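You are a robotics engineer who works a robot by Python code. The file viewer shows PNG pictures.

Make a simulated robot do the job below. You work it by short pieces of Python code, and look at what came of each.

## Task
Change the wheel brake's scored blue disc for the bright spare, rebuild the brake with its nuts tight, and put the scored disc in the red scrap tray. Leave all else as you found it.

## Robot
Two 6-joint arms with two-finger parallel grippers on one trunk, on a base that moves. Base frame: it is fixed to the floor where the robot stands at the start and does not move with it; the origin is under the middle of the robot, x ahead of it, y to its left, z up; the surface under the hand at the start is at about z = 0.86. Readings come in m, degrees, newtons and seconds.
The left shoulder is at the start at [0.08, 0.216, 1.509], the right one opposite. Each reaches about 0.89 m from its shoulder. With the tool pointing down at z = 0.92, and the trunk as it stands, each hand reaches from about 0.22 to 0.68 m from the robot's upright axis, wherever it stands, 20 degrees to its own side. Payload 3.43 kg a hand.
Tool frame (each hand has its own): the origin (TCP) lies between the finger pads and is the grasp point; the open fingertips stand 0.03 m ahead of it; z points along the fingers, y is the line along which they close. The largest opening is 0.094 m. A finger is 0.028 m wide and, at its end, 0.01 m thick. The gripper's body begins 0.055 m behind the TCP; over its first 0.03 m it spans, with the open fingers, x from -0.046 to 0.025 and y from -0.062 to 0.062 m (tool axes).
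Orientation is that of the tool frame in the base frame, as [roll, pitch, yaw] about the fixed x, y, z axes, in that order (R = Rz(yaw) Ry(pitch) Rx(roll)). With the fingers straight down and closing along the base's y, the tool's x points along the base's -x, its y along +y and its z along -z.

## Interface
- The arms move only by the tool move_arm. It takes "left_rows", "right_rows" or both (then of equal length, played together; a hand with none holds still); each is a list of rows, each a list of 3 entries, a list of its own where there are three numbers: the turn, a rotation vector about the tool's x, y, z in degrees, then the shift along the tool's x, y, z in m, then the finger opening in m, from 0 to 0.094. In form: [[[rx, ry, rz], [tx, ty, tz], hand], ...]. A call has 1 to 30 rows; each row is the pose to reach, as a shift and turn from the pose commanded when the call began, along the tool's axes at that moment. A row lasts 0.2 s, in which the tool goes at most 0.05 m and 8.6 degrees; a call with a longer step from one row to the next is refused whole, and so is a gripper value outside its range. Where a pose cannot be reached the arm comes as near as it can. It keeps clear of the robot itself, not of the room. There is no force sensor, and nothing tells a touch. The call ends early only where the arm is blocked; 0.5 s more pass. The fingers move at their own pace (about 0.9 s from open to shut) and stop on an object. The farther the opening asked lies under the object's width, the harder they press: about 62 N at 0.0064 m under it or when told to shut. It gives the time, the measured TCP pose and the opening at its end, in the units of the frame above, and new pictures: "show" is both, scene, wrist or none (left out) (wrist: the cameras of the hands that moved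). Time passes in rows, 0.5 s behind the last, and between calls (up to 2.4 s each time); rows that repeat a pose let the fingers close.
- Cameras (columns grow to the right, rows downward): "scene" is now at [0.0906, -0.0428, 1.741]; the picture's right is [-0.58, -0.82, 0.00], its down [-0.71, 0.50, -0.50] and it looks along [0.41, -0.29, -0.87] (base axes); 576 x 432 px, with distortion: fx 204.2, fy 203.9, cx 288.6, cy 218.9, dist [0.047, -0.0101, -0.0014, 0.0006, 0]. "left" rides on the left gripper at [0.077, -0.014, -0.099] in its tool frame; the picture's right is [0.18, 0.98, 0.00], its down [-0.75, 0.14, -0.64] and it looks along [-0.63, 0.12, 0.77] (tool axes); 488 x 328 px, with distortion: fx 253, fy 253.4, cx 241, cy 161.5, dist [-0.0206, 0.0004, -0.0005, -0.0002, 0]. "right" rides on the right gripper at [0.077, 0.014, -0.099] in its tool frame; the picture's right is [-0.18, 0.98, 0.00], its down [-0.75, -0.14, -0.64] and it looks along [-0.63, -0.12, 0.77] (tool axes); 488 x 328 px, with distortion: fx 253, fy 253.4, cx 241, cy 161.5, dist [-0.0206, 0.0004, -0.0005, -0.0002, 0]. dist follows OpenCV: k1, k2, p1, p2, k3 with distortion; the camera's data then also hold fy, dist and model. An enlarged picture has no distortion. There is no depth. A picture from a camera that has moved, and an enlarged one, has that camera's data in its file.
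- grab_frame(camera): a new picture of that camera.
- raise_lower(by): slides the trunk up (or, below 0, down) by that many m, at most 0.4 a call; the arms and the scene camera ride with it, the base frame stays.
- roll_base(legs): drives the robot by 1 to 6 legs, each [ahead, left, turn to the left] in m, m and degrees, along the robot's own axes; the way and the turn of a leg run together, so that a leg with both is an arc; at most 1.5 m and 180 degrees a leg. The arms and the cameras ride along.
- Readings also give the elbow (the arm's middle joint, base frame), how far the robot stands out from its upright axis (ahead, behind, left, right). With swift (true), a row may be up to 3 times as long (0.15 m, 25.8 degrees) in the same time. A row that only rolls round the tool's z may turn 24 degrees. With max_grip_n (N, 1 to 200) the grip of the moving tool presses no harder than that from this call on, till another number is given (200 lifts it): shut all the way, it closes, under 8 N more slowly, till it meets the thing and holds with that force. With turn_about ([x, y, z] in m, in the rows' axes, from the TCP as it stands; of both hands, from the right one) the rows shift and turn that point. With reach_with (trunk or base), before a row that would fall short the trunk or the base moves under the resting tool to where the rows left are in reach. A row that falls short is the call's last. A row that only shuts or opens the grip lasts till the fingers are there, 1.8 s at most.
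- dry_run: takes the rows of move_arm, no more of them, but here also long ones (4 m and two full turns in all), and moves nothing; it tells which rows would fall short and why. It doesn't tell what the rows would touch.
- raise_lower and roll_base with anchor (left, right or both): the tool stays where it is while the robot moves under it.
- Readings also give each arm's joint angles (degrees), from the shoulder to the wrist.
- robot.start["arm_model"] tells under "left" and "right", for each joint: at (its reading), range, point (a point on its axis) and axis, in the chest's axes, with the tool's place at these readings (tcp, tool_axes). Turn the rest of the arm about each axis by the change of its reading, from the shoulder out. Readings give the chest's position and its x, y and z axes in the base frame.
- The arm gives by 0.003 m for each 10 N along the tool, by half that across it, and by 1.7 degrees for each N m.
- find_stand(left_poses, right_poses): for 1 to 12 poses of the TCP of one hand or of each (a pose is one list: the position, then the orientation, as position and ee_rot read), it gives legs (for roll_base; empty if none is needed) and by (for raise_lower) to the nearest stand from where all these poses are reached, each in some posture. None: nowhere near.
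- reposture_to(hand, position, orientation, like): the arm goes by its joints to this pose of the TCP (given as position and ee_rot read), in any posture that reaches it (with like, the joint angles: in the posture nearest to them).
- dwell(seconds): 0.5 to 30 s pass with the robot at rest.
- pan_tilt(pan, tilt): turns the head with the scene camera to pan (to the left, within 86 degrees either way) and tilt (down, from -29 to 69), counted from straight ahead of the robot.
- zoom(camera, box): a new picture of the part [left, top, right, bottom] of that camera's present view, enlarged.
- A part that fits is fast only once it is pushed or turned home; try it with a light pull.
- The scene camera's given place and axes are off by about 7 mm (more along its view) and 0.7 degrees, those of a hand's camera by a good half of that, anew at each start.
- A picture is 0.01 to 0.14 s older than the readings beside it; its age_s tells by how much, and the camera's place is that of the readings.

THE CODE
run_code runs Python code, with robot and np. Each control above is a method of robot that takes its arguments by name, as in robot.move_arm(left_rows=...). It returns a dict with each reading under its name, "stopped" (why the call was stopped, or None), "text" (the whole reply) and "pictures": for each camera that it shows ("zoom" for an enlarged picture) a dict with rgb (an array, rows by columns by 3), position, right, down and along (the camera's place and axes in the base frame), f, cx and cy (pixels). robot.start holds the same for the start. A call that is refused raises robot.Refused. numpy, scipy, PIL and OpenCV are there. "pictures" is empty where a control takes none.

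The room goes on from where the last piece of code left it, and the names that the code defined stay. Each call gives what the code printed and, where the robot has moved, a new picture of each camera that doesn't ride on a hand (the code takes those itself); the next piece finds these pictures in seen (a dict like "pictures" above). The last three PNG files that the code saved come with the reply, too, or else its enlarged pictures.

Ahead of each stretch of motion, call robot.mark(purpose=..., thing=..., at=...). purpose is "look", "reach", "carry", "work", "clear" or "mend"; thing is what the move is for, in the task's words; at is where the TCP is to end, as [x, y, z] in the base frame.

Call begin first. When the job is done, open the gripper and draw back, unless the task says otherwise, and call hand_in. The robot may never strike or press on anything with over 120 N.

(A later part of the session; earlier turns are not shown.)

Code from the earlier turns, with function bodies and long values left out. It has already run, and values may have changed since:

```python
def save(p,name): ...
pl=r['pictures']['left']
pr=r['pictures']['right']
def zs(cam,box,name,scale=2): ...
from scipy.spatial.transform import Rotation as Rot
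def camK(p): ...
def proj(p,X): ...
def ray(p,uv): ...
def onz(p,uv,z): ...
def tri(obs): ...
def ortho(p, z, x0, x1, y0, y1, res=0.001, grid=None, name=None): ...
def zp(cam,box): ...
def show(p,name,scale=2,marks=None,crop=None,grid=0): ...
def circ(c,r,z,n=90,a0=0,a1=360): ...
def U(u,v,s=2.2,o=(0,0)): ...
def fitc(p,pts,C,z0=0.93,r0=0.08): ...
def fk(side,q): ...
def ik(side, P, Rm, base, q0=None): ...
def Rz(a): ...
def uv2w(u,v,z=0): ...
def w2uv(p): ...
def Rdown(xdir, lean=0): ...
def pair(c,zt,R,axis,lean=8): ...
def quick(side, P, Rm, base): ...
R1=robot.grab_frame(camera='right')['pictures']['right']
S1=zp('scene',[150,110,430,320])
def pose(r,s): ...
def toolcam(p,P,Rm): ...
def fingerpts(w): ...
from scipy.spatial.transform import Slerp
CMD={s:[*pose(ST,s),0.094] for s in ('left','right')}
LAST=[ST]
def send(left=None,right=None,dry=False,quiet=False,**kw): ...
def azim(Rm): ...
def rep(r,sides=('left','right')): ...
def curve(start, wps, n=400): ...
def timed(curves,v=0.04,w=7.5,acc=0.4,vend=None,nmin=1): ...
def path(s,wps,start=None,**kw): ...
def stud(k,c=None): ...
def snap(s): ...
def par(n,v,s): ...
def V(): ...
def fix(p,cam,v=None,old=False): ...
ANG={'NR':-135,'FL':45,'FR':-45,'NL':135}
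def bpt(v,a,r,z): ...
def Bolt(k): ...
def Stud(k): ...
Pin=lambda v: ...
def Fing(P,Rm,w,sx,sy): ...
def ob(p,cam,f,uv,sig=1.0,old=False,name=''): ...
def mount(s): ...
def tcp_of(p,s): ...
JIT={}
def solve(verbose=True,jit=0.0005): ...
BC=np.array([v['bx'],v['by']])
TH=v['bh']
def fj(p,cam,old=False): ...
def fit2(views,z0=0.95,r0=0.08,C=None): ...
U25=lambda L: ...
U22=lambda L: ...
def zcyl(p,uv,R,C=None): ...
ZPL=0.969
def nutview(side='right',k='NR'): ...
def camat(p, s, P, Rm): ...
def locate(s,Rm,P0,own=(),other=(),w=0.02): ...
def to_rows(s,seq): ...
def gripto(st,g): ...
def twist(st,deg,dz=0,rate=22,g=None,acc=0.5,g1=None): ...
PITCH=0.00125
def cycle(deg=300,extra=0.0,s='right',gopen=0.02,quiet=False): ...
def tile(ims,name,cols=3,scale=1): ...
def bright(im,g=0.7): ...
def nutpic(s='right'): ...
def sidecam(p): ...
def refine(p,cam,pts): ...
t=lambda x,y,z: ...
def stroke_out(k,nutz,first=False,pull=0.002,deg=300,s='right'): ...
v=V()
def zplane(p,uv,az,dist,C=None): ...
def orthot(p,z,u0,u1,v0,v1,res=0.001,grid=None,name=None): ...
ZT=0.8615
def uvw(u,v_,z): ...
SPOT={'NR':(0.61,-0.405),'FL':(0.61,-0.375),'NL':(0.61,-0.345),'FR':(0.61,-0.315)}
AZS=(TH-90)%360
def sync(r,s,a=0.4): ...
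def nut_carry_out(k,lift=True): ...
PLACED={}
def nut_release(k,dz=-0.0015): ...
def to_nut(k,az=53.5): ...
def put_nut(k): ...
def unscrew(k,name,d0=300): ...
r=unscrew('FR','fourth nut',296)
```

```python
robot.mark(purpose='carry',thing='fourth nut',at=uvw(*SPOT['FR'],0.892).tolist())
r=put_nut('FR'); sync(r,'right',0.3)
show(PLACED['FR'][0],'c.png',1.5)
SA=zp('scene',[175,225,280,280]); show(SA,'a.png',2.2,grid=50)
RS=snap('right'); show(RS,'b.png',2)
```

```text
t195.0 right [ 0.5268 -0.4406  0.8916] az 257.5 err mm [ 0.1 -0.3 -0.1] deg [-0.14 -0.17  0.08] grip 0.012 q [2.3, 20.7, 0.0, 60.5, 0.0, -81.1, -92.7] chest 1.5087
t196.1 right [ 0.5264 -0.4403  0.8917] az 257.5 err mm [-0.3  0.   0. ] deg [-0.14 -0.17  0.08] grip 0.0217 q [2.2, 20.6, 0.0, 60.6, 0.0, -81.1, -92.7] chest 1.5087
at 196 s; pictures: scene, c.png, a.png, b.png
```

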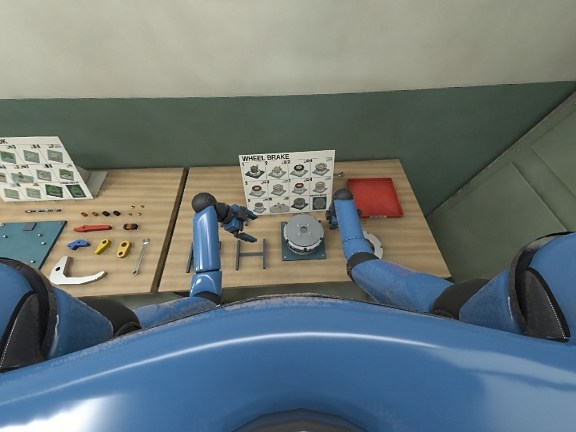

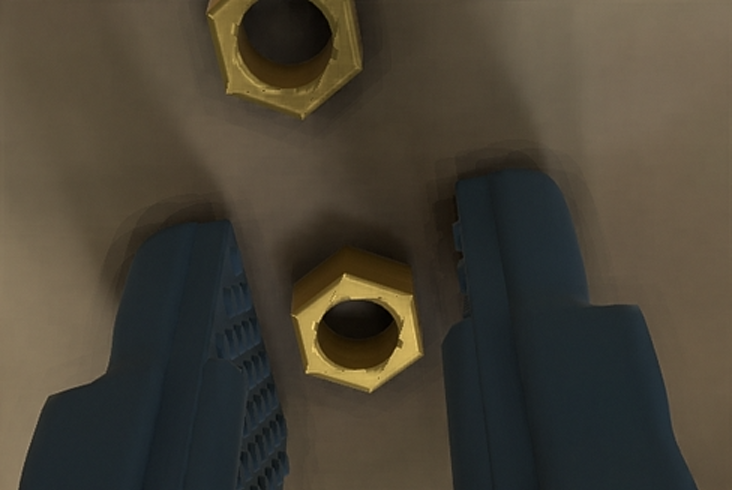

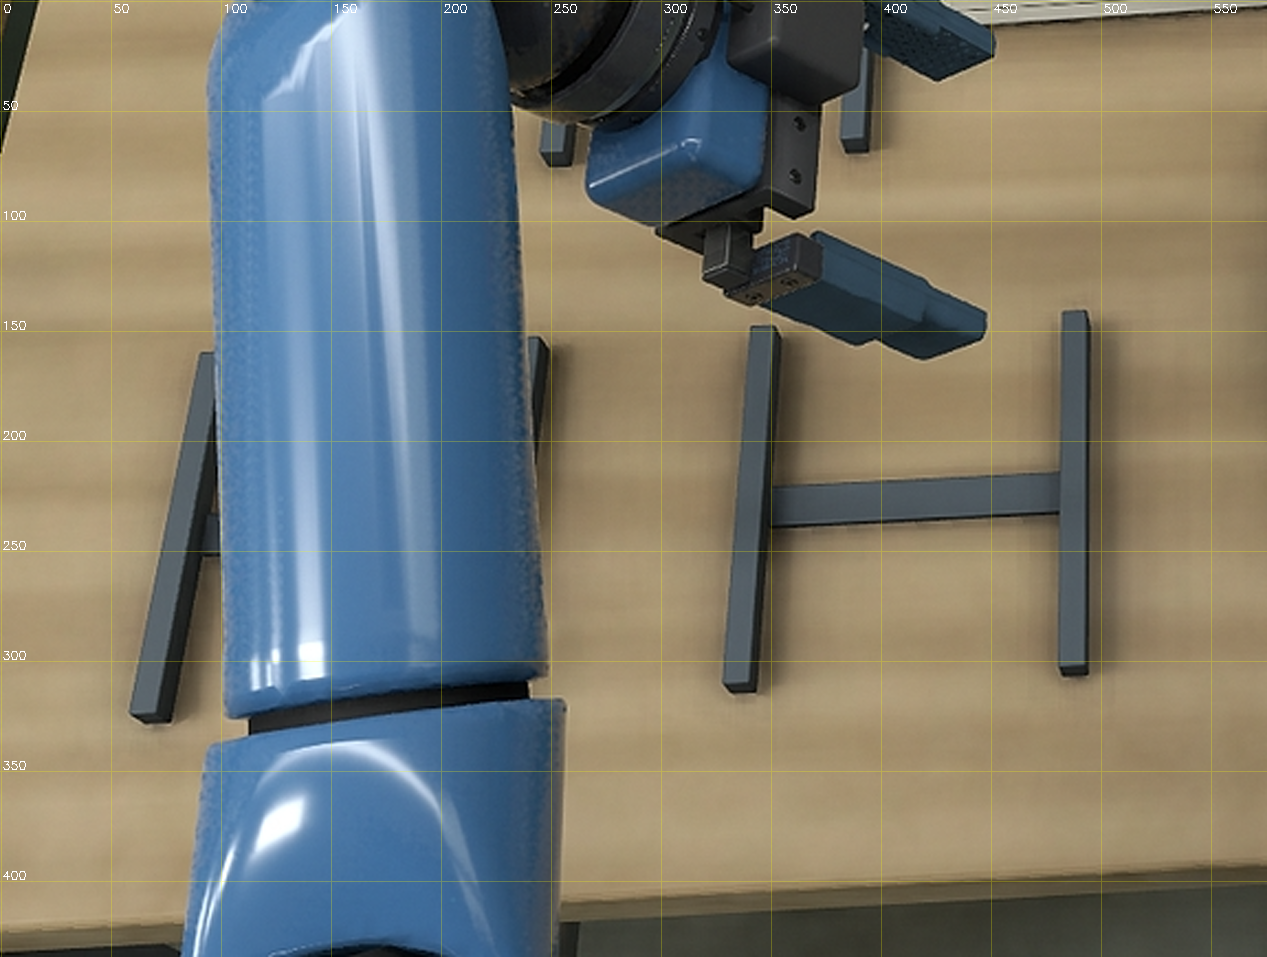

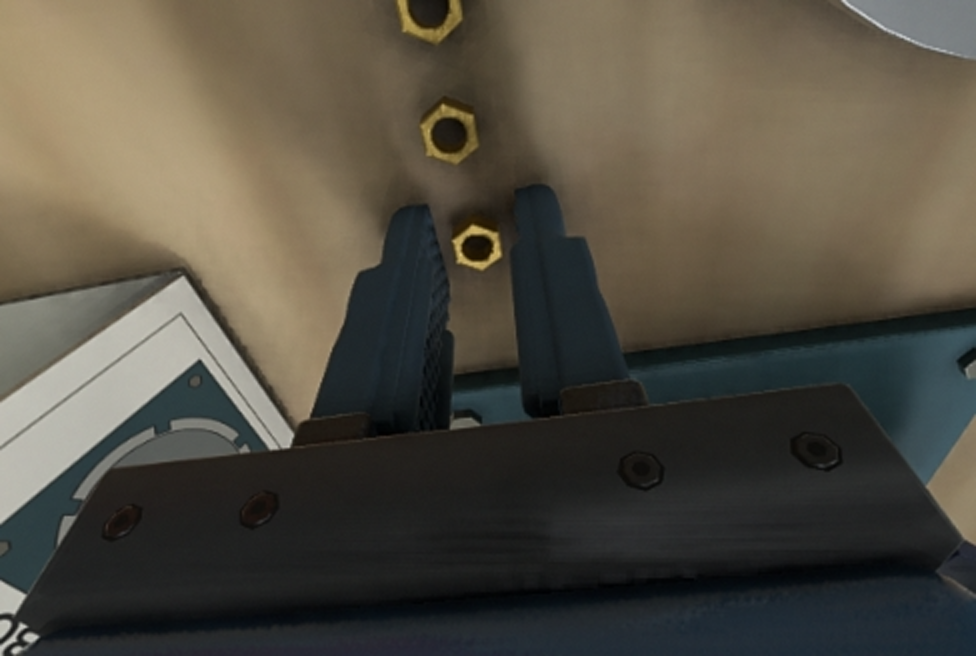

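```python
qa=fix(SA,'scene')
def T(X): return np.round(np.atleast_2d(X)@Rz(-TH).T,4)
bot=onz(qa,U22([(743,693),(1074,676),(155,724)]),ZT); print('near ends at table',T(bot))
for uv,b in zip([(738,683),(1074,666),(146,712)],bot):
    c,d=ray(qa,U(*uv)); d=d[0]; n=Rz(TH)[:,0]; t=((b-c)@n)/(d@n); print('top',T(c+d*t))
for z in (0.8735,0.8755): print(z,T(onz(qa,U22([(738,683),(1074,666),(763,325),(1074,310),(146,712),(535,337)]),z)))
qpl=fix(pl,'left',old=True); orthot(qpl,0.8735,0.44,0.8,0.0,0.4,0.0004,0.02,'a.png')
qR1=fix(R1,'right'); qpr=fix(pr,'right',old=True)
i1=orthot(qR1,0.880,0.38,0.60,-0.545,-0.325,0.0004,0.02); i2=orthot(qpr,0.880,0.38,0.60,-0.545,-0.325,0.0004,0.02); i3=orthot(fix(S1,'scene'),0.880,0.38,0.60,-0.545,-0.325,0.0004,0.02)
tile([i1,i2,i3],'b.png',3)
```

```text
near ends at table [[0.413  0.1358 0.8615]
 [0.4128 0.0168 0.8615]
 [0.4132 0.3451 0.8615]]
top [[0.413  0.1347 0.8742]]
top [[0.4128 0.0155 0.8739]]
top [[0.4132 0.3418 0.8768]]
0.8735 [[0.4132 0.1349 0.8735]
 [0.4129 0.0156 0.8735]
 [0.5518 0.1353 0.8735]
 [0.5516 0.0163 0.8735]
 [0.4141 0.3434 0.8735]
 [0.5515 0.222  0.8735]]
0.8755 [[0.4126 0.1344 0.8755]
 [0.4123 0.0154 0.8755]
 [0.5509 0.1348 0.8755]
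 [0.5507 0.0161 0.8755]
 [0.4135 0.3424 0.8755]
 [0.5506 0.2213 0.8755]]
at 196 s; pictures: a.png, b.png
```

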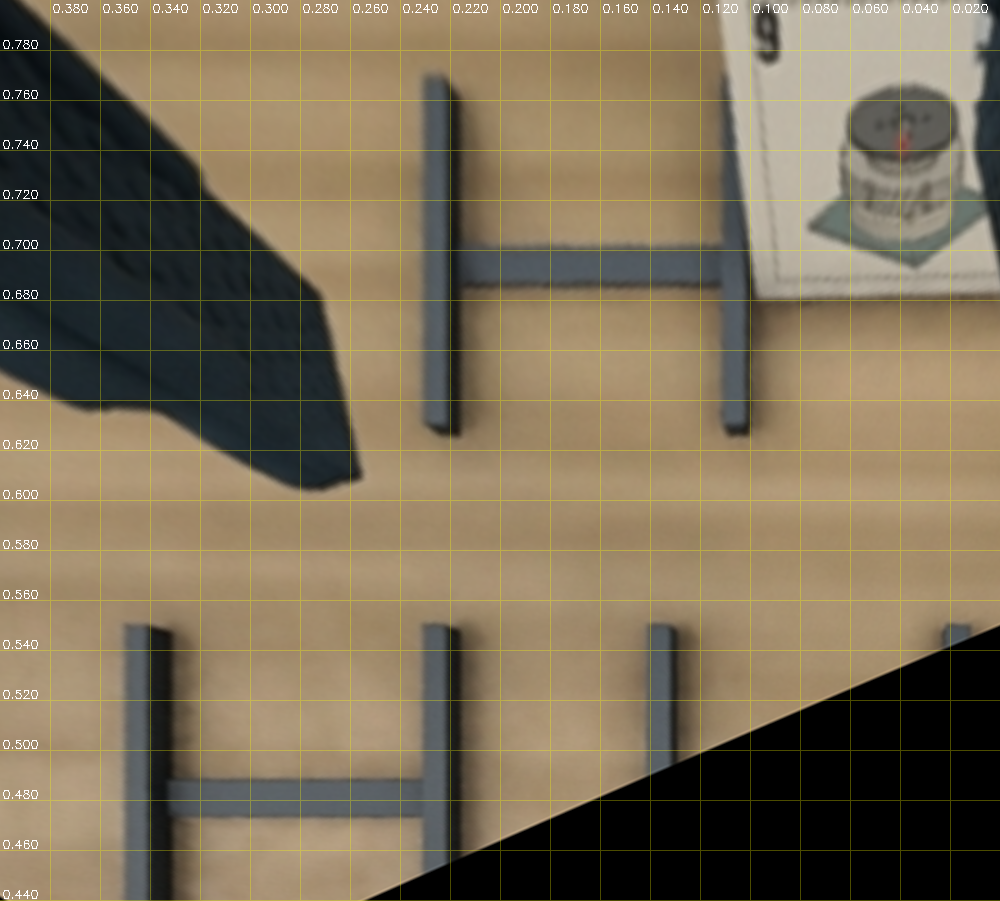

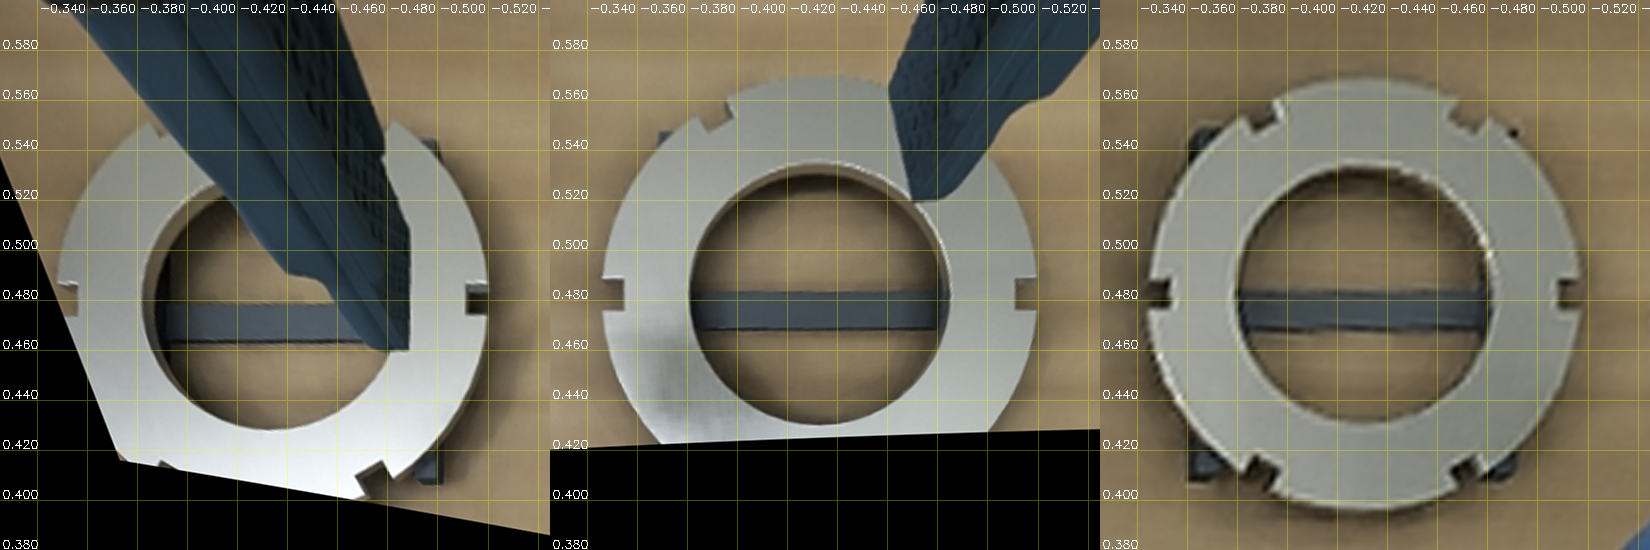

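```python
CA=uvw(0.482,0.076,0)[:2]; CB=uvw(0.482,0.285,0)[:2]; CS=uvw(0.482,-0.432,0)[:2]; ZR=0.8737
GW=0.05; LEAN=6
def hands(c,zt,R,gap=0.0,axis=None,lean=None,w=None):
    axis=TH if axis is None else axis; lean=LEAN if lean is None else lean; w=GW if w is None else w
    d=np.sqrt(R*R-(w/2)**2)+gap; pp=pair(c,zt,d,axis,lean)
    return {s:(pp[s][0],pp[s][1],w) for s in pp}
cp=r['chest position']
for cz in (1.508,1.48,1.465):
    base=(cp[0],cp[1],-12.9,cz); print(cz)
    for n,(c,zt,R,ax) in {'brake':(BC,0.915,.086,TH),'up':(BC,0.997,.076,TH),'mid':((BC+CA)/2,0.995,.076,TH),'A':(CA,0.875,.076,TH),'Aup':(CA,0.97,.086,TH),'B':(CB,0.872,.086,TH-15),'B0':(CB,0.872,.086,TH),'S':(CS,0.872,.086,TH+30),'Sup':(0.6*CS+0.4*BC,0.99,.086,TH+15)}.items():
        h=hands(c,zt,R,0,ax); print('  ',n,[np.round(quick(s,h[s][0],h[s][1],base),3) for s in h])
```

```text
1.508
   brake [array([ 0.568, 84.527]), array([ 0.541, 88.715])]
   up [array([ 0.524, 98.46 ]), array([  0.49 , 102.894])]
   mid [array([  0.47 , 102.738]), array([  0.487, 100.979])]
   A [array([ 0.528, 84.1  ]), array([ 0.588, 76.454])]
   Aup [array([  0.462, 101.213]), array([ 0.522, 94.053])]
   B [array([ 0.609, 82.124]), array([  0.688, 999.   ])]
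   B0 [array([ 0.592, 82.962]), array([  0.7, 999. ])]
   S [array([ 0.677, 56.006]), array([ 0.621, 81.29 ])]
   Sup [array([ 0.559, 91.889]), array([  0.512, 104.418])]
1.48
   brake [array([ 0.551, 89.538]), array([ 0.523, 93.679])]
   up [array([  0.509, 103.157]), array([  0.475, 107.708])]
   mid [array([  0.454, 107.652]), array([  0.472, 105.816])]
   A [array([ 0.507, 89.131]), array([ 0.569, 81.716])]
   Aup [array([  0.444, 106.222]), array([ 0.507, 98.864])]
   B [array([ 0.591, 87.602]), array([ 0.672, 61.745])]
   B0 [array([ 0.574, 88.27 ]), array([  0.684, 999.   ])]
   S [array([ 0.661, 65.294]), array([ 0.603, 86.935])]
   Sup [array([ 0.545, 96.572]), array([  0.497, 109.182])]
1.465
   brake [array([ 0.542, 92.165]), array([ 0.513, 96.306])]
   up [array([  0.502, 105.644]), array([  0.467, 110.276])]
   mid [array([  0.446, 110.288]), array([  0.464, 108.4  ])]
   A [array([ 0.496, 91.805]), array([ 0.559, 84.45 ])]
   Aup [array([  0.434, 108.923]), array([  0.499, 101.416])]
   B [array([ 0.581, 90.41 ]), array([ 0.664, 66.296])]
   B0 [array([ 0.564, 91.021]), array([ 0.676, 62.167])]
   S [array([ 0.652, 69.089]), array([ 0.593, 89.8  ])]
   Sup [array([ 0.538, 99.029]), array([  0.489, 111.713])]
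at 196 s; pictures: none, as the robot has not moved
```

```python
RP=0.076; RSt=0.086
sync(r,'left',0.7)
def both(wl,wr,v=0.035,w=7,acc=0.3,**kw):
    a,b=timed([curve(CMD['left'],wl),curve(CMD['right'],wr)],v=v,w=w,acc=acc); return a,b
h=hands(BC,0.9625+0.043,RP,0.015)
st=CMD['right']
a,b=both([h['left']],[(st[0]+[0,0,0.025],st[1],0.022),(uvw(0.575,-0.295,0.99),Rdown(AZS,4),0.04),h['right']])
print(len(a)); send(a,b,dry=True)
robot.mark(purpose='reach',thing='top plate',at=(h['right'][0]-[0,0,0.043]).tolist())
r=send(a,b)
r=robot.raise_lower(by=-0.043); LAST[0]=r
for s in CMD: CMD[s][0]=CMD[s][0]-[0,0,0.043]
rep(r); print(r['trunk travel left (down, up)'])
def views(name='a.png',extra=True):
    l=snap('left'); rr=snap('right'); tile([bright(l['rgb'],.8),bright(rr['rgb'],.8)],name,2,1.4); return l,rr
views(); zs('scene',[262,200,346,263],'b.png')
```

```text
9
every row is in reach
t198.9 left [ 0.5141 -0.1739  1.0341] az 77.7 err mm [-1.7  1.2  0.2] deg [-0.26 -0.25  0.31] grip 0.0497 q [-23.1, 13.9, 0.0, 96.0, 6.0, -107.0, -64.4] chest 1.5087
t198.9 right [ 0.471  -0.3769  1.0339] az 257.6 err mm [0.4 0.9 0. ] deg [-0.04 -0.19  0.16] grip 0.05 q [-1.3, 8.9, 0.0, 102.6, 6.4, -111.1, -86.7] chest 1.5087
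t200.0 left [ 0.5152 -0.1754  0.9927] az 77.7 err mm [-0.6 -0.3  1.8] deg [-0.26 -0.25  0.31] grip 0.0497 q [-23.1, 13.9, 0.0, 95.6, 6.0, -106.7, -64.4] chest 1.4688
t200.0 right [ 0.4705 -0.377   0.9928] az 257.6 err mm [-0.1  0.8  1.9] deg [-0.04 -0.19  0.16] grip 0.05 q [-1.3, 8.8, 0.0, 102.3, 6.4, -110.8, -86.8] chest 1.4688
[-0.797, 0.043]
at 200 s; pictures: scene, a.png, b.png
```

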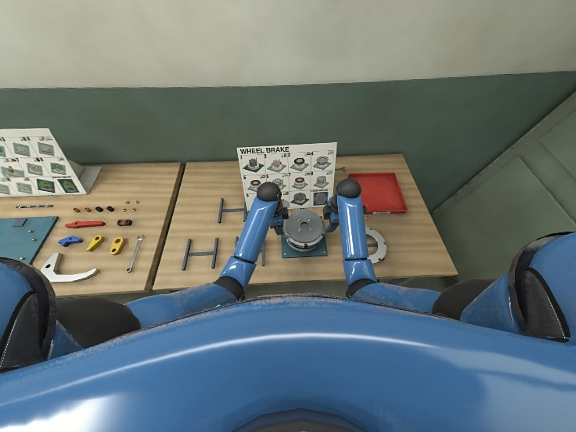

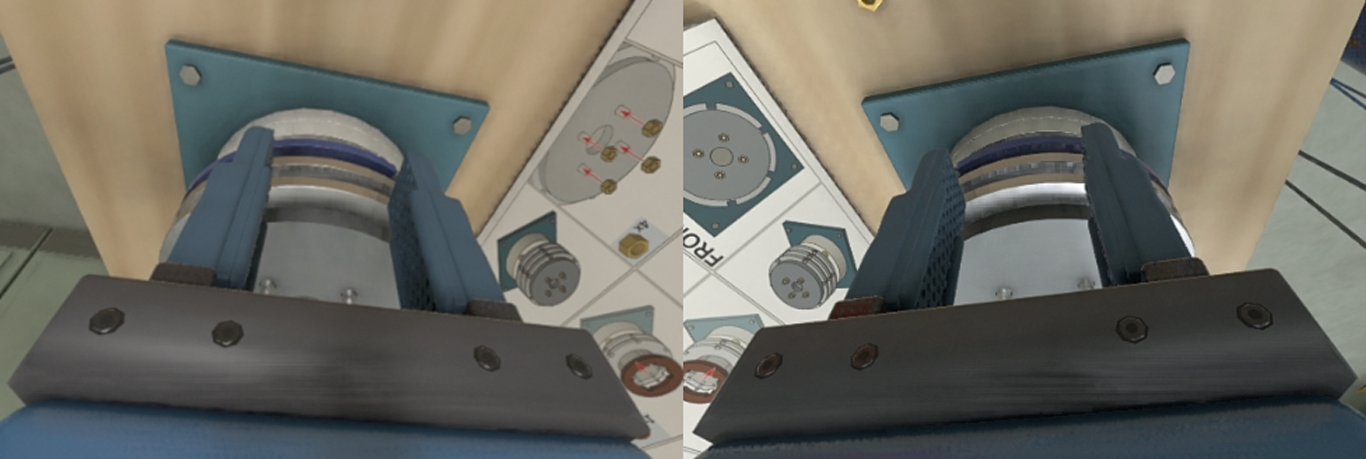

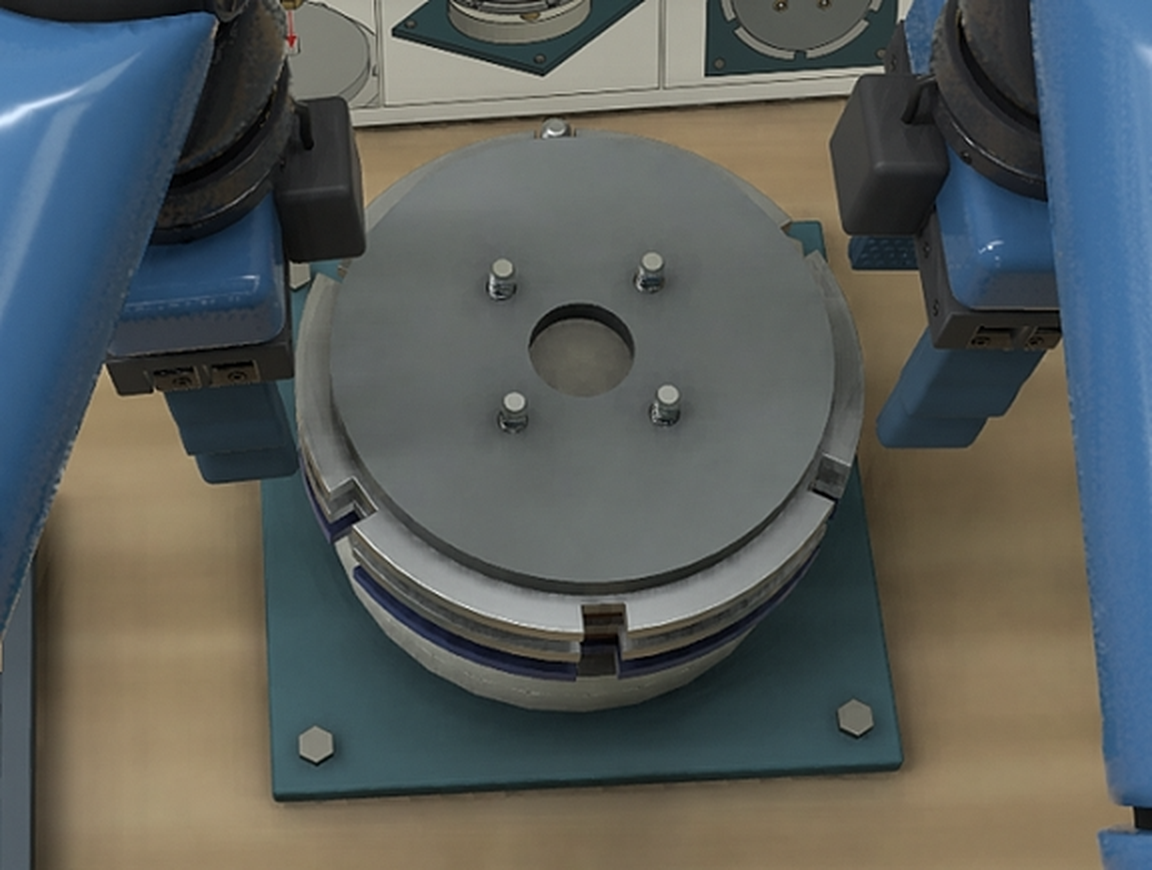

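```python
L3=zp('left',[110,35,370,225]); R3=zp('right',[110,35,370,225]); S3=zp('scene',[262,200,346,263])
show(L3,'a.png',2.5,grid=50); show(R3,'b.png',2.5,grid=50)
for s,p in (('left',L3),('right',R3)):
    P,Rm=tcp_of(p,s); print(s,P,CMD[s][0]); q=fix(p,s)
    print([ (k,np.round((proj(q,f(V()))[0]+.5)*2.5)) for k,f in [('b'+k,Bolt(k)) for k in ANG]+[('s'+k,Stud(k)) for k in ANG]+[((sx,sy),Fing(P,Rm,0.05,sx,sy)) for sx in (1,-1) for sy in (1,-1)]])
```

```text
left [ 0.5152 -0.1755  0.9924] [ 0.5158 -0.1751  0.9909]
[('bNR', array([220., 636.])), ('bFL', array([995., 239.])), ('bFR', array([764., 703.])), ('bNL', array([157.,  82.])), ('sNR', array([378., 901.])), ('sFL', array([646., 812.])), ('sFR', array([600., 922.])), ('sNL', array([386., 783.])), ((1, 1), array([815., 318.])), ((1, -1), array([408., 248.])), ((-1, 1), array([757., 489.])), ((-1, -1), array([395., 435.]))]
right [ 0.4698 -0.3775  0.993 ] [ 0.4706 -0.3778  0.9909]
[('bNR', array([1049.,   87.])), ('bFL', array([446., 704.])), ('bFR', array([215., 234.])), ('bNL', array([987., 638.])), ('sNR', array([818., 779.])), ('sFL', array([606., 920.])), ('sFR', array([560., 807.])), ('sNL', array([827., 899.])), ((1, 1), array([798., 241.])), ((1, -1), array([390., 309.])), ((-1, 1), array([812., 429.])), ((-1, -1), array([450., 482.]))]
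at 200 s; pictures: a.png, b.png
```

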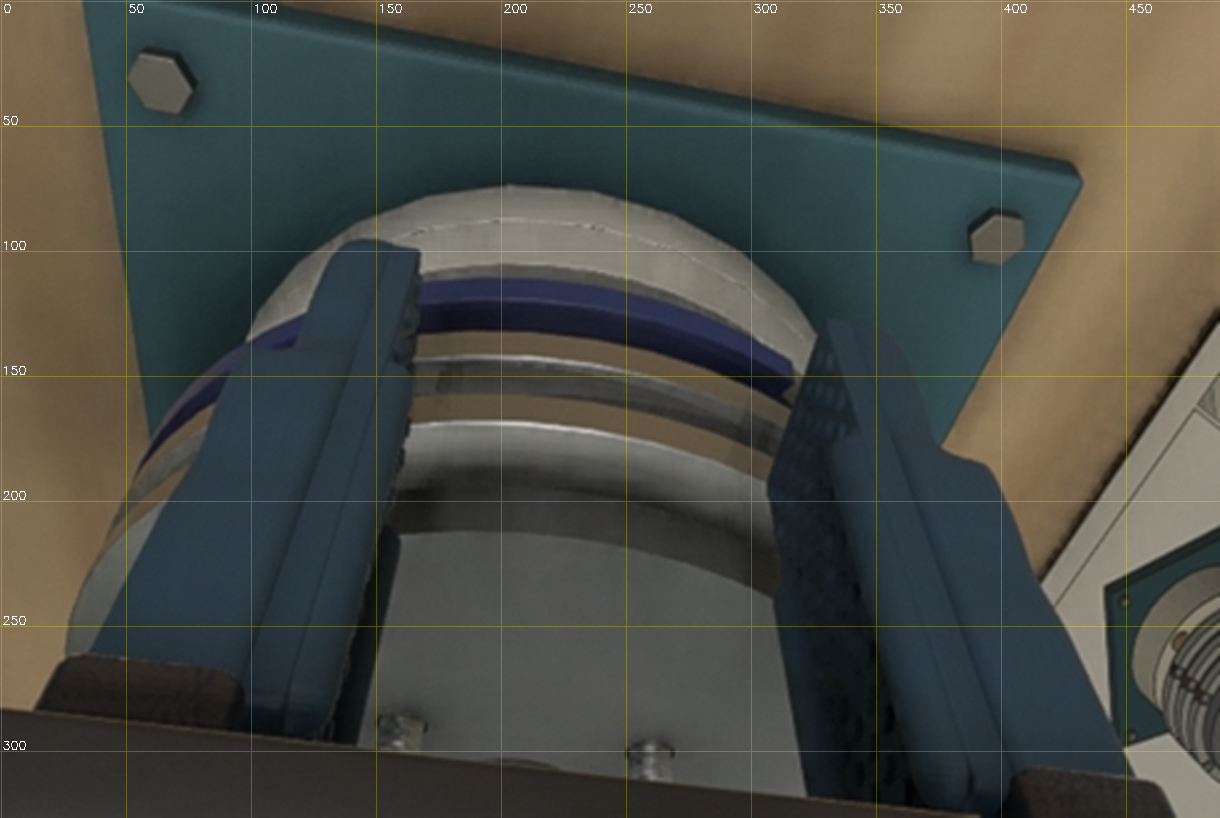

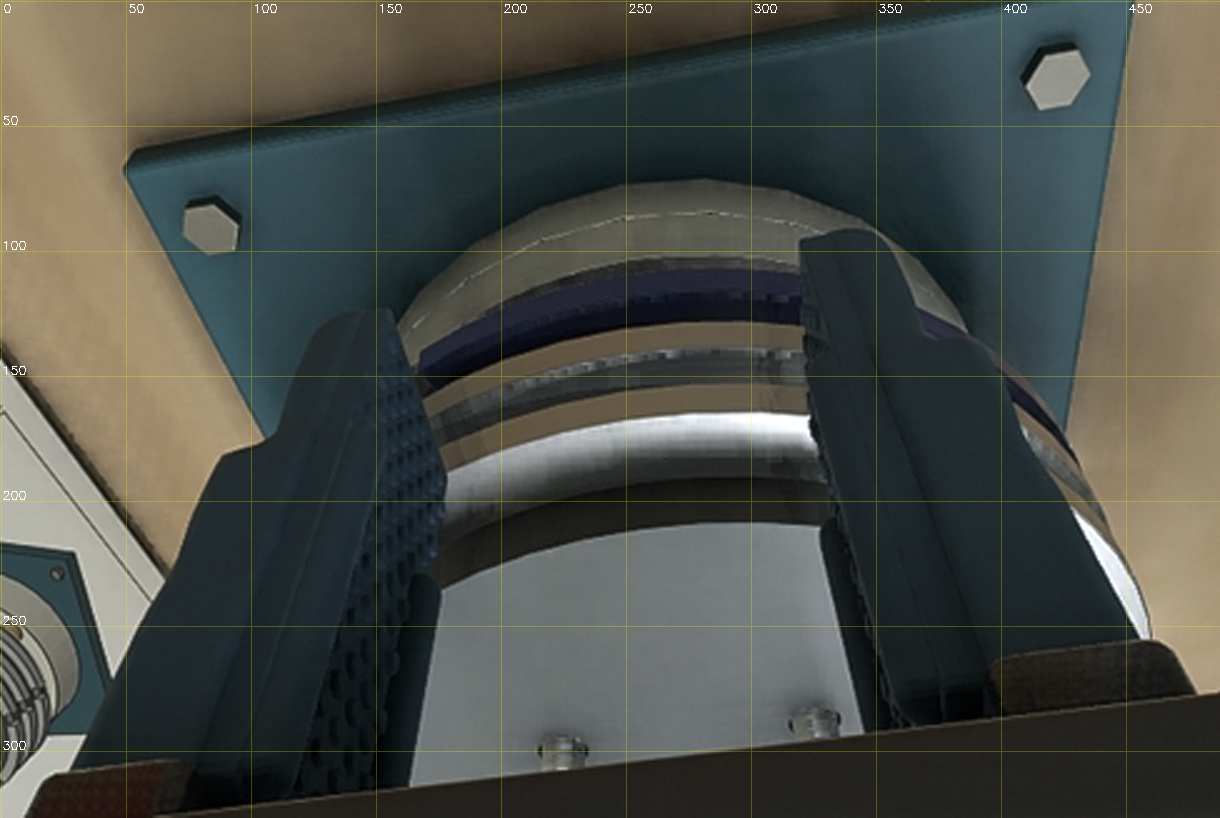

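```python
par('zpl',0.969,0.001)
def Hole(k): return lambda v: bpt(v,ANG[k],v['rstud'],v['zpl'])
for f,uv in [(Bolt('NL'),(160,83)),(Bolt('FL'),(997,239)),(Hole('FL'),(650,751)),(Hole('NL'),(402,724))]: ob(L3,'left',f,U(*uv,2.5),1,False,'L3')
for f,uv in [(Bolt('NR'),(1058,80)),(Bolt('FR'),(210,228)),(Hole('FR'),(563,749)),(Hole('NR'),(814,719))]: ob(R3,'right',f,U(*uv,2.5),1,False,'R3')
for sxy,uv in [((1,1),(828,318)),((1,-1),(420,248)),((-1,1),(768,488))]: ob(L3,'left',Fing(*tcp_of(L3,'left'),0.0498,*sxy),U(*uv,2.5),1,False,'L3F')
for sxy,uv in [((1,1),(799,240)),((1,-1),(389,308)),((-1,-1),(448,484))]: ob(R3,'right',Fing(*tcp_of(R3,'right'),0.05,*sxy),U(*uv,2.5),1,False,'R3F')
for f,uv in [(Bolt('NL'),(315,743)),(Bolt('NR'),(855,716)),(Stud('FL'),(503,268)),(Stud('FR'),(652,262)),(Stud('NR'),(668,396)),(Stud('NL'),(514,403)),(Pin,(556,127))]: ob(S3,'scene',f,U(*uv,2),1,False,'S3')
solve(jit=0.0009); v=V()
for s,p in (('left',L3),('right',R3)): print(s,tcp_of(p,s)[0]+JIT[(s,)+tuple(np.round(p['position'],5))],CMD[s][0],r[s+'_position'])
```

```text
SB [ 0.  -0.4]; SB [0.1 0.2]; SB [ 0.3 -0.2]; SB [-0.3 -0.2]; SB [ 0.  -0.3]; SB [0.2 0.5]; SB [-0.1  0.3]; SB [-0.  -0.1]; SB1 [-0.  -0.5]; SB1 [0.2 0.7]; SB1 [-0.6  0.1]; SB1 [0.1 0.1]; SB1 [ 0.4 -0. ]; SB1 [-0.1  0.1]; SB1 [-0.2 -0.1]; SB1 [ 0.3 -0.2]; RB [0.2 0.1]; RB [-0.  -0.1]; LB [-0.   0.1]; LB1 [0.3 0.5]; LB1 [-0.4 -0.1]; LB1 [ 0.4 -0.1]; R2z [0.4 0.3]; R2z [-0.3 -0.1]; R2z [0.  0.2]; L2z [0.2 0. ]; L2z [0.1 0.4]; L2n [-1.  -0.4]; L2n [-0.4 -0.2]; L2n [-0.3 -0.6]; L2n [0.2 0.3]; L2nF [ 1.3 -0.3]; L2nF [ 0.1 -0.2]; L2nF [0.8 0. ]; R2zF [-0.2  0.3]; R2zF [-0.8 -0.1]; RZF [1.1 0.3]; RZF [ 0.3 -1.4]; RZF [-0.9 -0.1]; RZF [0.4 1.2]; L3 [-0.1 -0.1]; L3 [0.2 0.1]; L3 [-0.1  0.4]; L3 [ 0.1 -0.2]; R3 [-0.5 -0.2]; R3 [1.  0.2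]; R3 [-0.1 -0.3]; R3 [-0.5  0.2]; L3F [-0.5 -0.4]; L3F [0.4 0. ]; L3F [-0.4  0.2]; R3F [-0.4  0.1]; R3F [0.1 0.2]; R3F [ 0.5 -0.8]; S3 [0.3 0.5]; S3 [0.1 0.2]; S3 [-0.4  0.1]; S3 [-0.  -0.4]; S3 [-0.1 -0.4]; S3 [ 0.1 -0.3]; S3 [-0.1  0.3]; 
cost 16.85480726882318 61
left_tx -0.0002±0.0005; left_rx -0.0871±0.1494; left_ty -0.0007±0.0005; left_ry 0.3642±0.1524; left_tz 0.0049±0.0008; left_rz 0.2814±0.1073; right_tx -0.0000±0.0005; right_rx -0.0848±0.2325; right_ty 0.0002±0.0007; right_ry 0.3443±0.1899; right_tz 0.0053±0.0007; right_rz -0.2976±0.1094; scene_tx -0.0030±0.0027; scene_rx -0.3357±0.2002; scene_ty 0.0044±0.0032; scene_ry -0.2017±0.1682; scene_tz -0.0178±0.0027; scene_rz -0.2509±0.1474; bx 0.4929±0.0003; by -0.2770±0.0005; bh -12.5866±0.1401; bolt 0.0852±0.0002; zbolt 0.8737±0.0006; rstud 0.0319±0.0002; zstud 0.9808±0.0006; rpin 0.0838±0.0011; zpin 0.9614±0.0021; ox 0.0004±0.0009; oy 0.0001±0.0011; oh 0.0066±0.1129; fw 0.0140±0.0001; fgap 0.0009±0.0002; ftip 0.0298±0.0005; zpl 0.9688±0.0006
[array([ 0.1, -0. ,  0. ]), array([0.2, 0.2, 0.1]), array([ 0.7, -0.4, -0.3]), array([0. , 0.2, 0.1]), array([-0.4, -0.8,  0. ]), array([-0. , -0.1,  0.2]), array([-0.2,  0.1, -0. ]), array([ 0.2, -0. ,  0.4]), array([ 0.7,  0.5, -0.8]), array([0. , 0.1, 0.1])]
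left [ 0.5154 -0.1755  0.9928] [ 0.5158 -0.1751  0.9909] [0.5152, -0.1754, 0.9927]
right [ 0.4705 -0.377   0.9922] [ 0.4706 -0.3778  0.9909] [0.4705, -0.377, 0.9928]
at 200 s; pictures: none, as the robot has not moved
```

```python
BC=np.array([v['bx'],v['by']]); 
for s in CMD: sync(r,s,0.7)
def lin(h0,h1,fr):
    out={}
    for s in h0:
        sl=Slerp([0,1],Rot.from_matrix([h0[s][1],h1[s][1]]))
        out[s]=[(h0[s][0]+(h1[s][0]-h0[s][0])*f,sl(f).as_matrix(),h0[s][2]+(h1[s][2]-h0[s][2])*f) for f in fr]
    return out
def cat(*parts): return {s:sum([p[s] for p in parts],[]) for s in ('left','right')}
def last(p): return {s:p[s][-1] for s in p}
def corner(r,s):
    P,Rm=pose(r,s); return P+Rm@np.array([-0.014,0,0.03])
def state(r,c=None):
    c=BC if c is None else c
    for s in ('left','right'):
        P,Rm=pose(r,s); k=corner(r,s); kc=CMD[s][0]+CMD[s][1]@np.array([-0.014,0,0.03])
        print(s,'corner uvz',np.round(T(k-[*c,0])[0]*1000,1),'cmd',np.round(T(kc-[*c,0])[0]*1000,1),'lean %.1f'%np.degrees(np.arcsin(-Rm[2,0])),'roll %.1f'%np.degrees(np.arcsin(Rm[2,1])),'az %.1f'%(azim(Rm)-TH),'w',r[s+'_grip_width'])
robot.mark(purpose='reach',thing='top plate',at=hands(BC,0.9605,RP,-0.005)['right'][0].tolist())
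h1=hands(BC,0.9607,RP,0.002); h2=hands(BC,0.9607,RP,-0.005)
p=cat(lin(CMD,h1,[0.3,0.7,1]),lin(h1,h2,[0.4,0.75,1]))
r=send(**p); state(r)
def closeups():
    l=zp('left',[150,70,330,200]); rr=zp('right',[150,70,330,200]); tile([bright(l['rgb'],.8),bright(rr['rgb'],.8)],'a.png',2,1.4); return l,rr
closeups(); zs('scene',[268,206,340,260],'b.png')
```

```text
t201.4 left [ 0.512  -0.1913  0.9898] az 77.6 err mm [0.9 3.9 0.7] deg [ 0.29 -0.06  0.18] grip 0.0497 q [-25.3, 15.2, 0.0, 93.2, 5.4, -105.7, -62.7] chest 1.4688
t201.4 right [ 0.4741 -0.3619  0.9887] az 257.5 err mm [-0.5 -3.  -0.4] deg [-0.61  0.03  0.07] grip 0.05 q [-3.7, 8.8, 0.0, 101.7, 5.8, -109.9, -84.7] chest 1.4688
left corner uvz [  0.   70.9 961.3] cmd [ -0.   66.8 960.7] lean 5.7 roll 0.0 az 90.2 w 0.0497
right corner uvz [  0.2 -70.1 960.2] cmd [  0.  -66.8 960.7] lean 5.4 roll -0.1 az 270.1 w 0.05
at 201 s; pictures: scene, a.png, b.png
```

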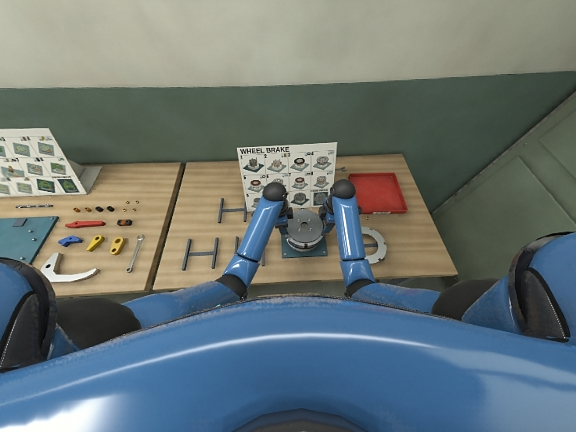

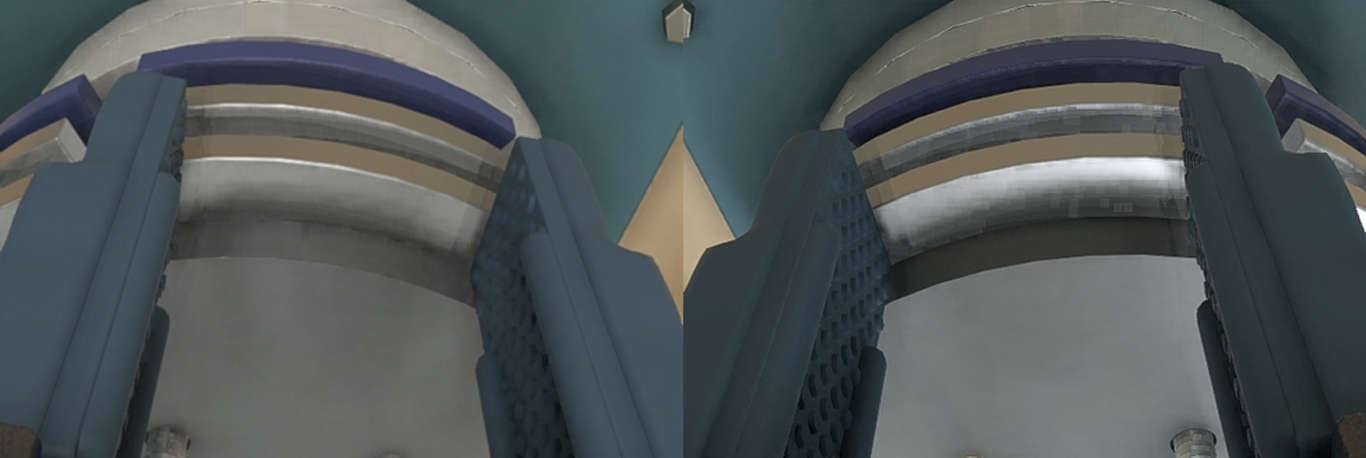

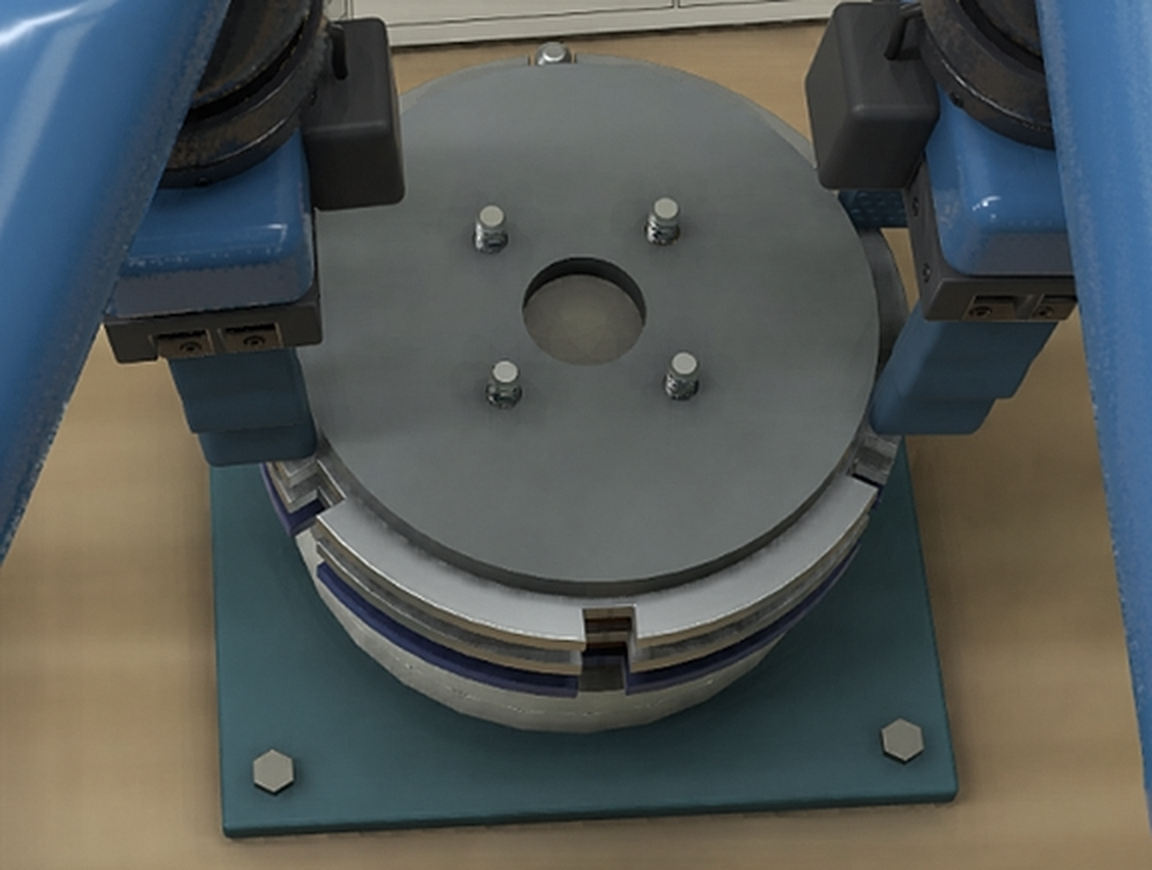

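```python
RP=0.075
HOLD={}
def held(c,dz=0,axis=None):
    # hands holding the present disc, centre c, fingertips dz above their grip height
    return hands(c,HOLD['zt']+dz,HOLD['R'],HOLD['gap'],axis)
HOLD.update(zt=0.9607,R=RP,gap=-0.0052)
robot.mark(purpose='carry',thing='top plate',at=hands(CA,ZR+0.002,RP,-0.005)['right'][0].tolist())
h=held(BC); p=cat(lin(CMD,h,[1]),lin(h,held(BC,0.009),[0.2,0.55,0.85,1]))
r=send(**p); state(r); closeups(); zs('scene',[268,206,340,260],'b.png')
```

```text
t202.6 left [ 0.5132 -0.1932  0.9938] az 77.4 err mm [ 2.3  3.3 -4.3] deg [ 1.02 -0.02 -0.04] grip 0.0497 q [-25.6, 15.5, 0.0, 93.7, 4.8, -107.1, -62.6] chest 1.4691
t202.6 right [ 0.474  -0.3615  0.994 ] az 257.5 err mm [-0.9 -3.9 -4.1] deg [-1.15  0.36  0.09] grip 0.0501 q [-4.1, 9.0, 0.0, 102.7, 5.1, -111.3, -84.4] chest 1.4691
left corner uvz [  1.5  69.7 965.1] cmd [  0.   65.5 969.7] lean 5.0 roll -0.2 az 90.0 w 0.0497
right corner uvz [ -0.1 -70.1 965.3] cmd [ -0.  -65.5 969.7] lean 4.8 roll 0.1 az 270.1 w 0.0501
at 203 s; pictures: scene, a.png, b.png
```

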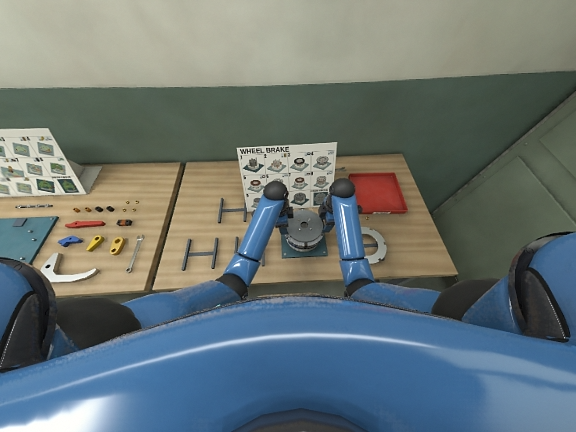

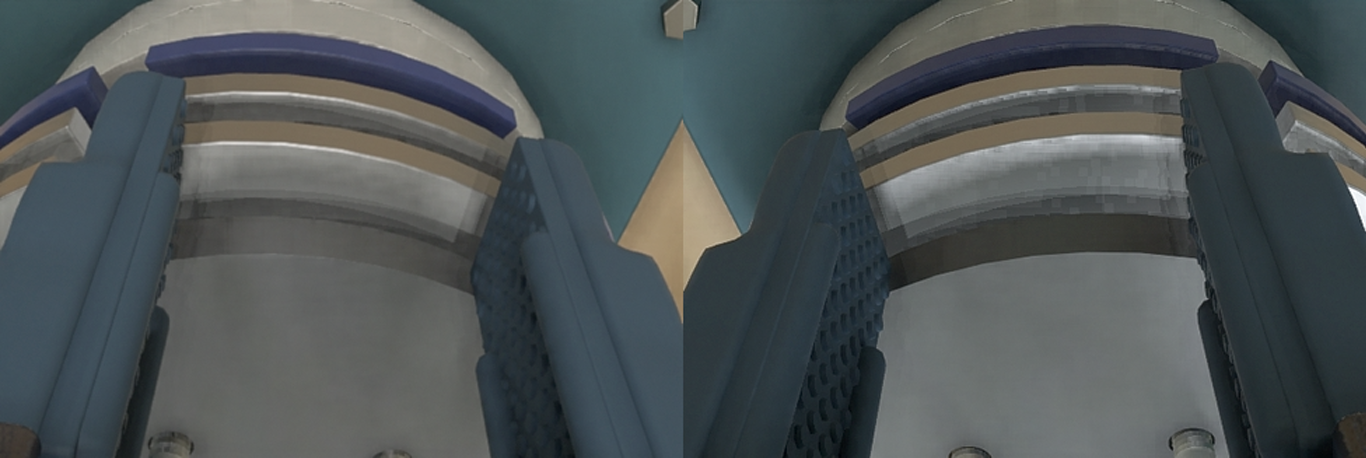

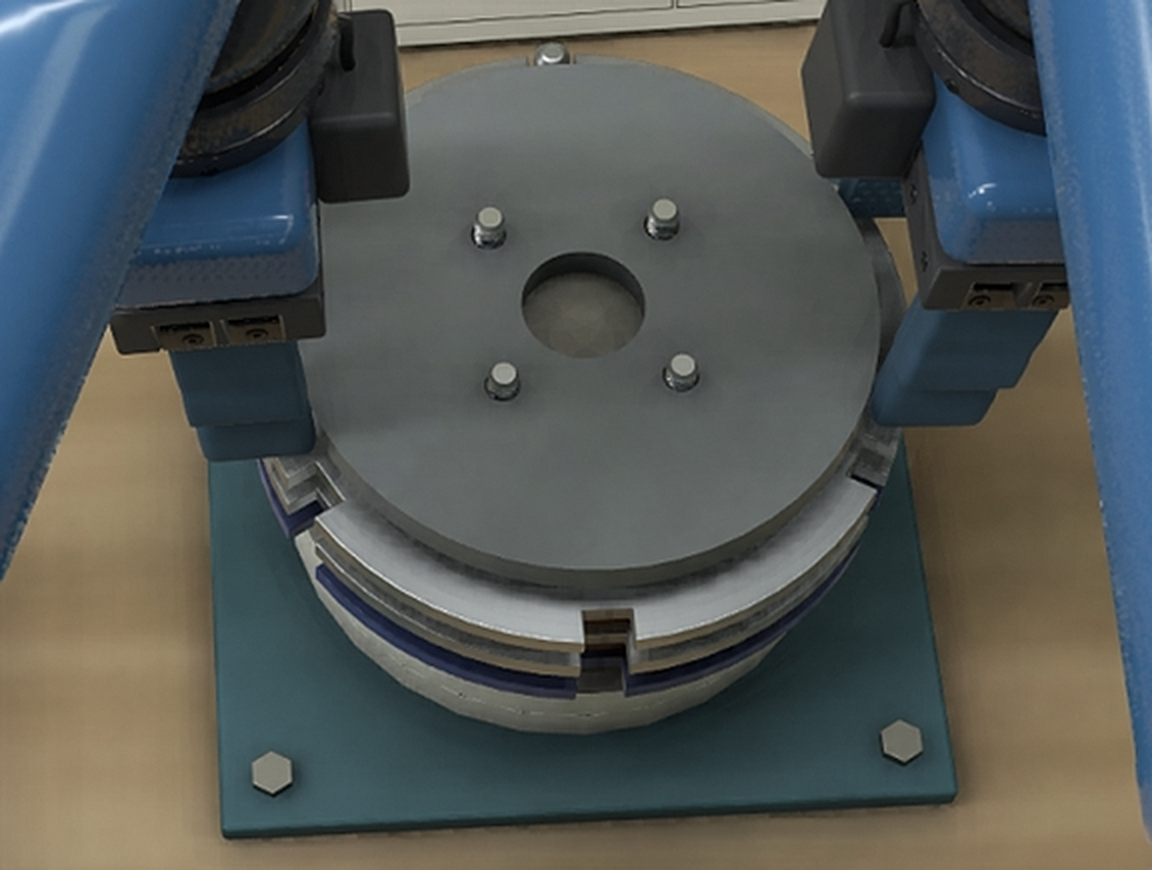

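```python
S4=zp('scene',[268,206,340,260]); show(S4,'a.png',2.2,grid=50)
L4=zp('left',[110,35,370,225]); R4=zp('right',[110,35,370,225])
for s,p,nm in (('left',L4,'b.png'),('right',R4,'c.png')):
    q=camat(p,s,*pose(r,s)); show(q,nm,2.5,marks=[(circ(BC,0.075,0.969+0.0045,200),(255,0,0)),(circ(BC,0.086,0.956,200),(0,255,0))])
    print(tcp_of(p,s)[0],r[s+'_position'])
```

```text
[ 0.5117 -0.1922  0.9942] [0.5132, -0.1932, 0.9938]
[ 0.4741 -0.3624  0.9939] [0.474, -0.3615, 0.994]
at 203 s; pictures: a.png, b.png, c.png
```

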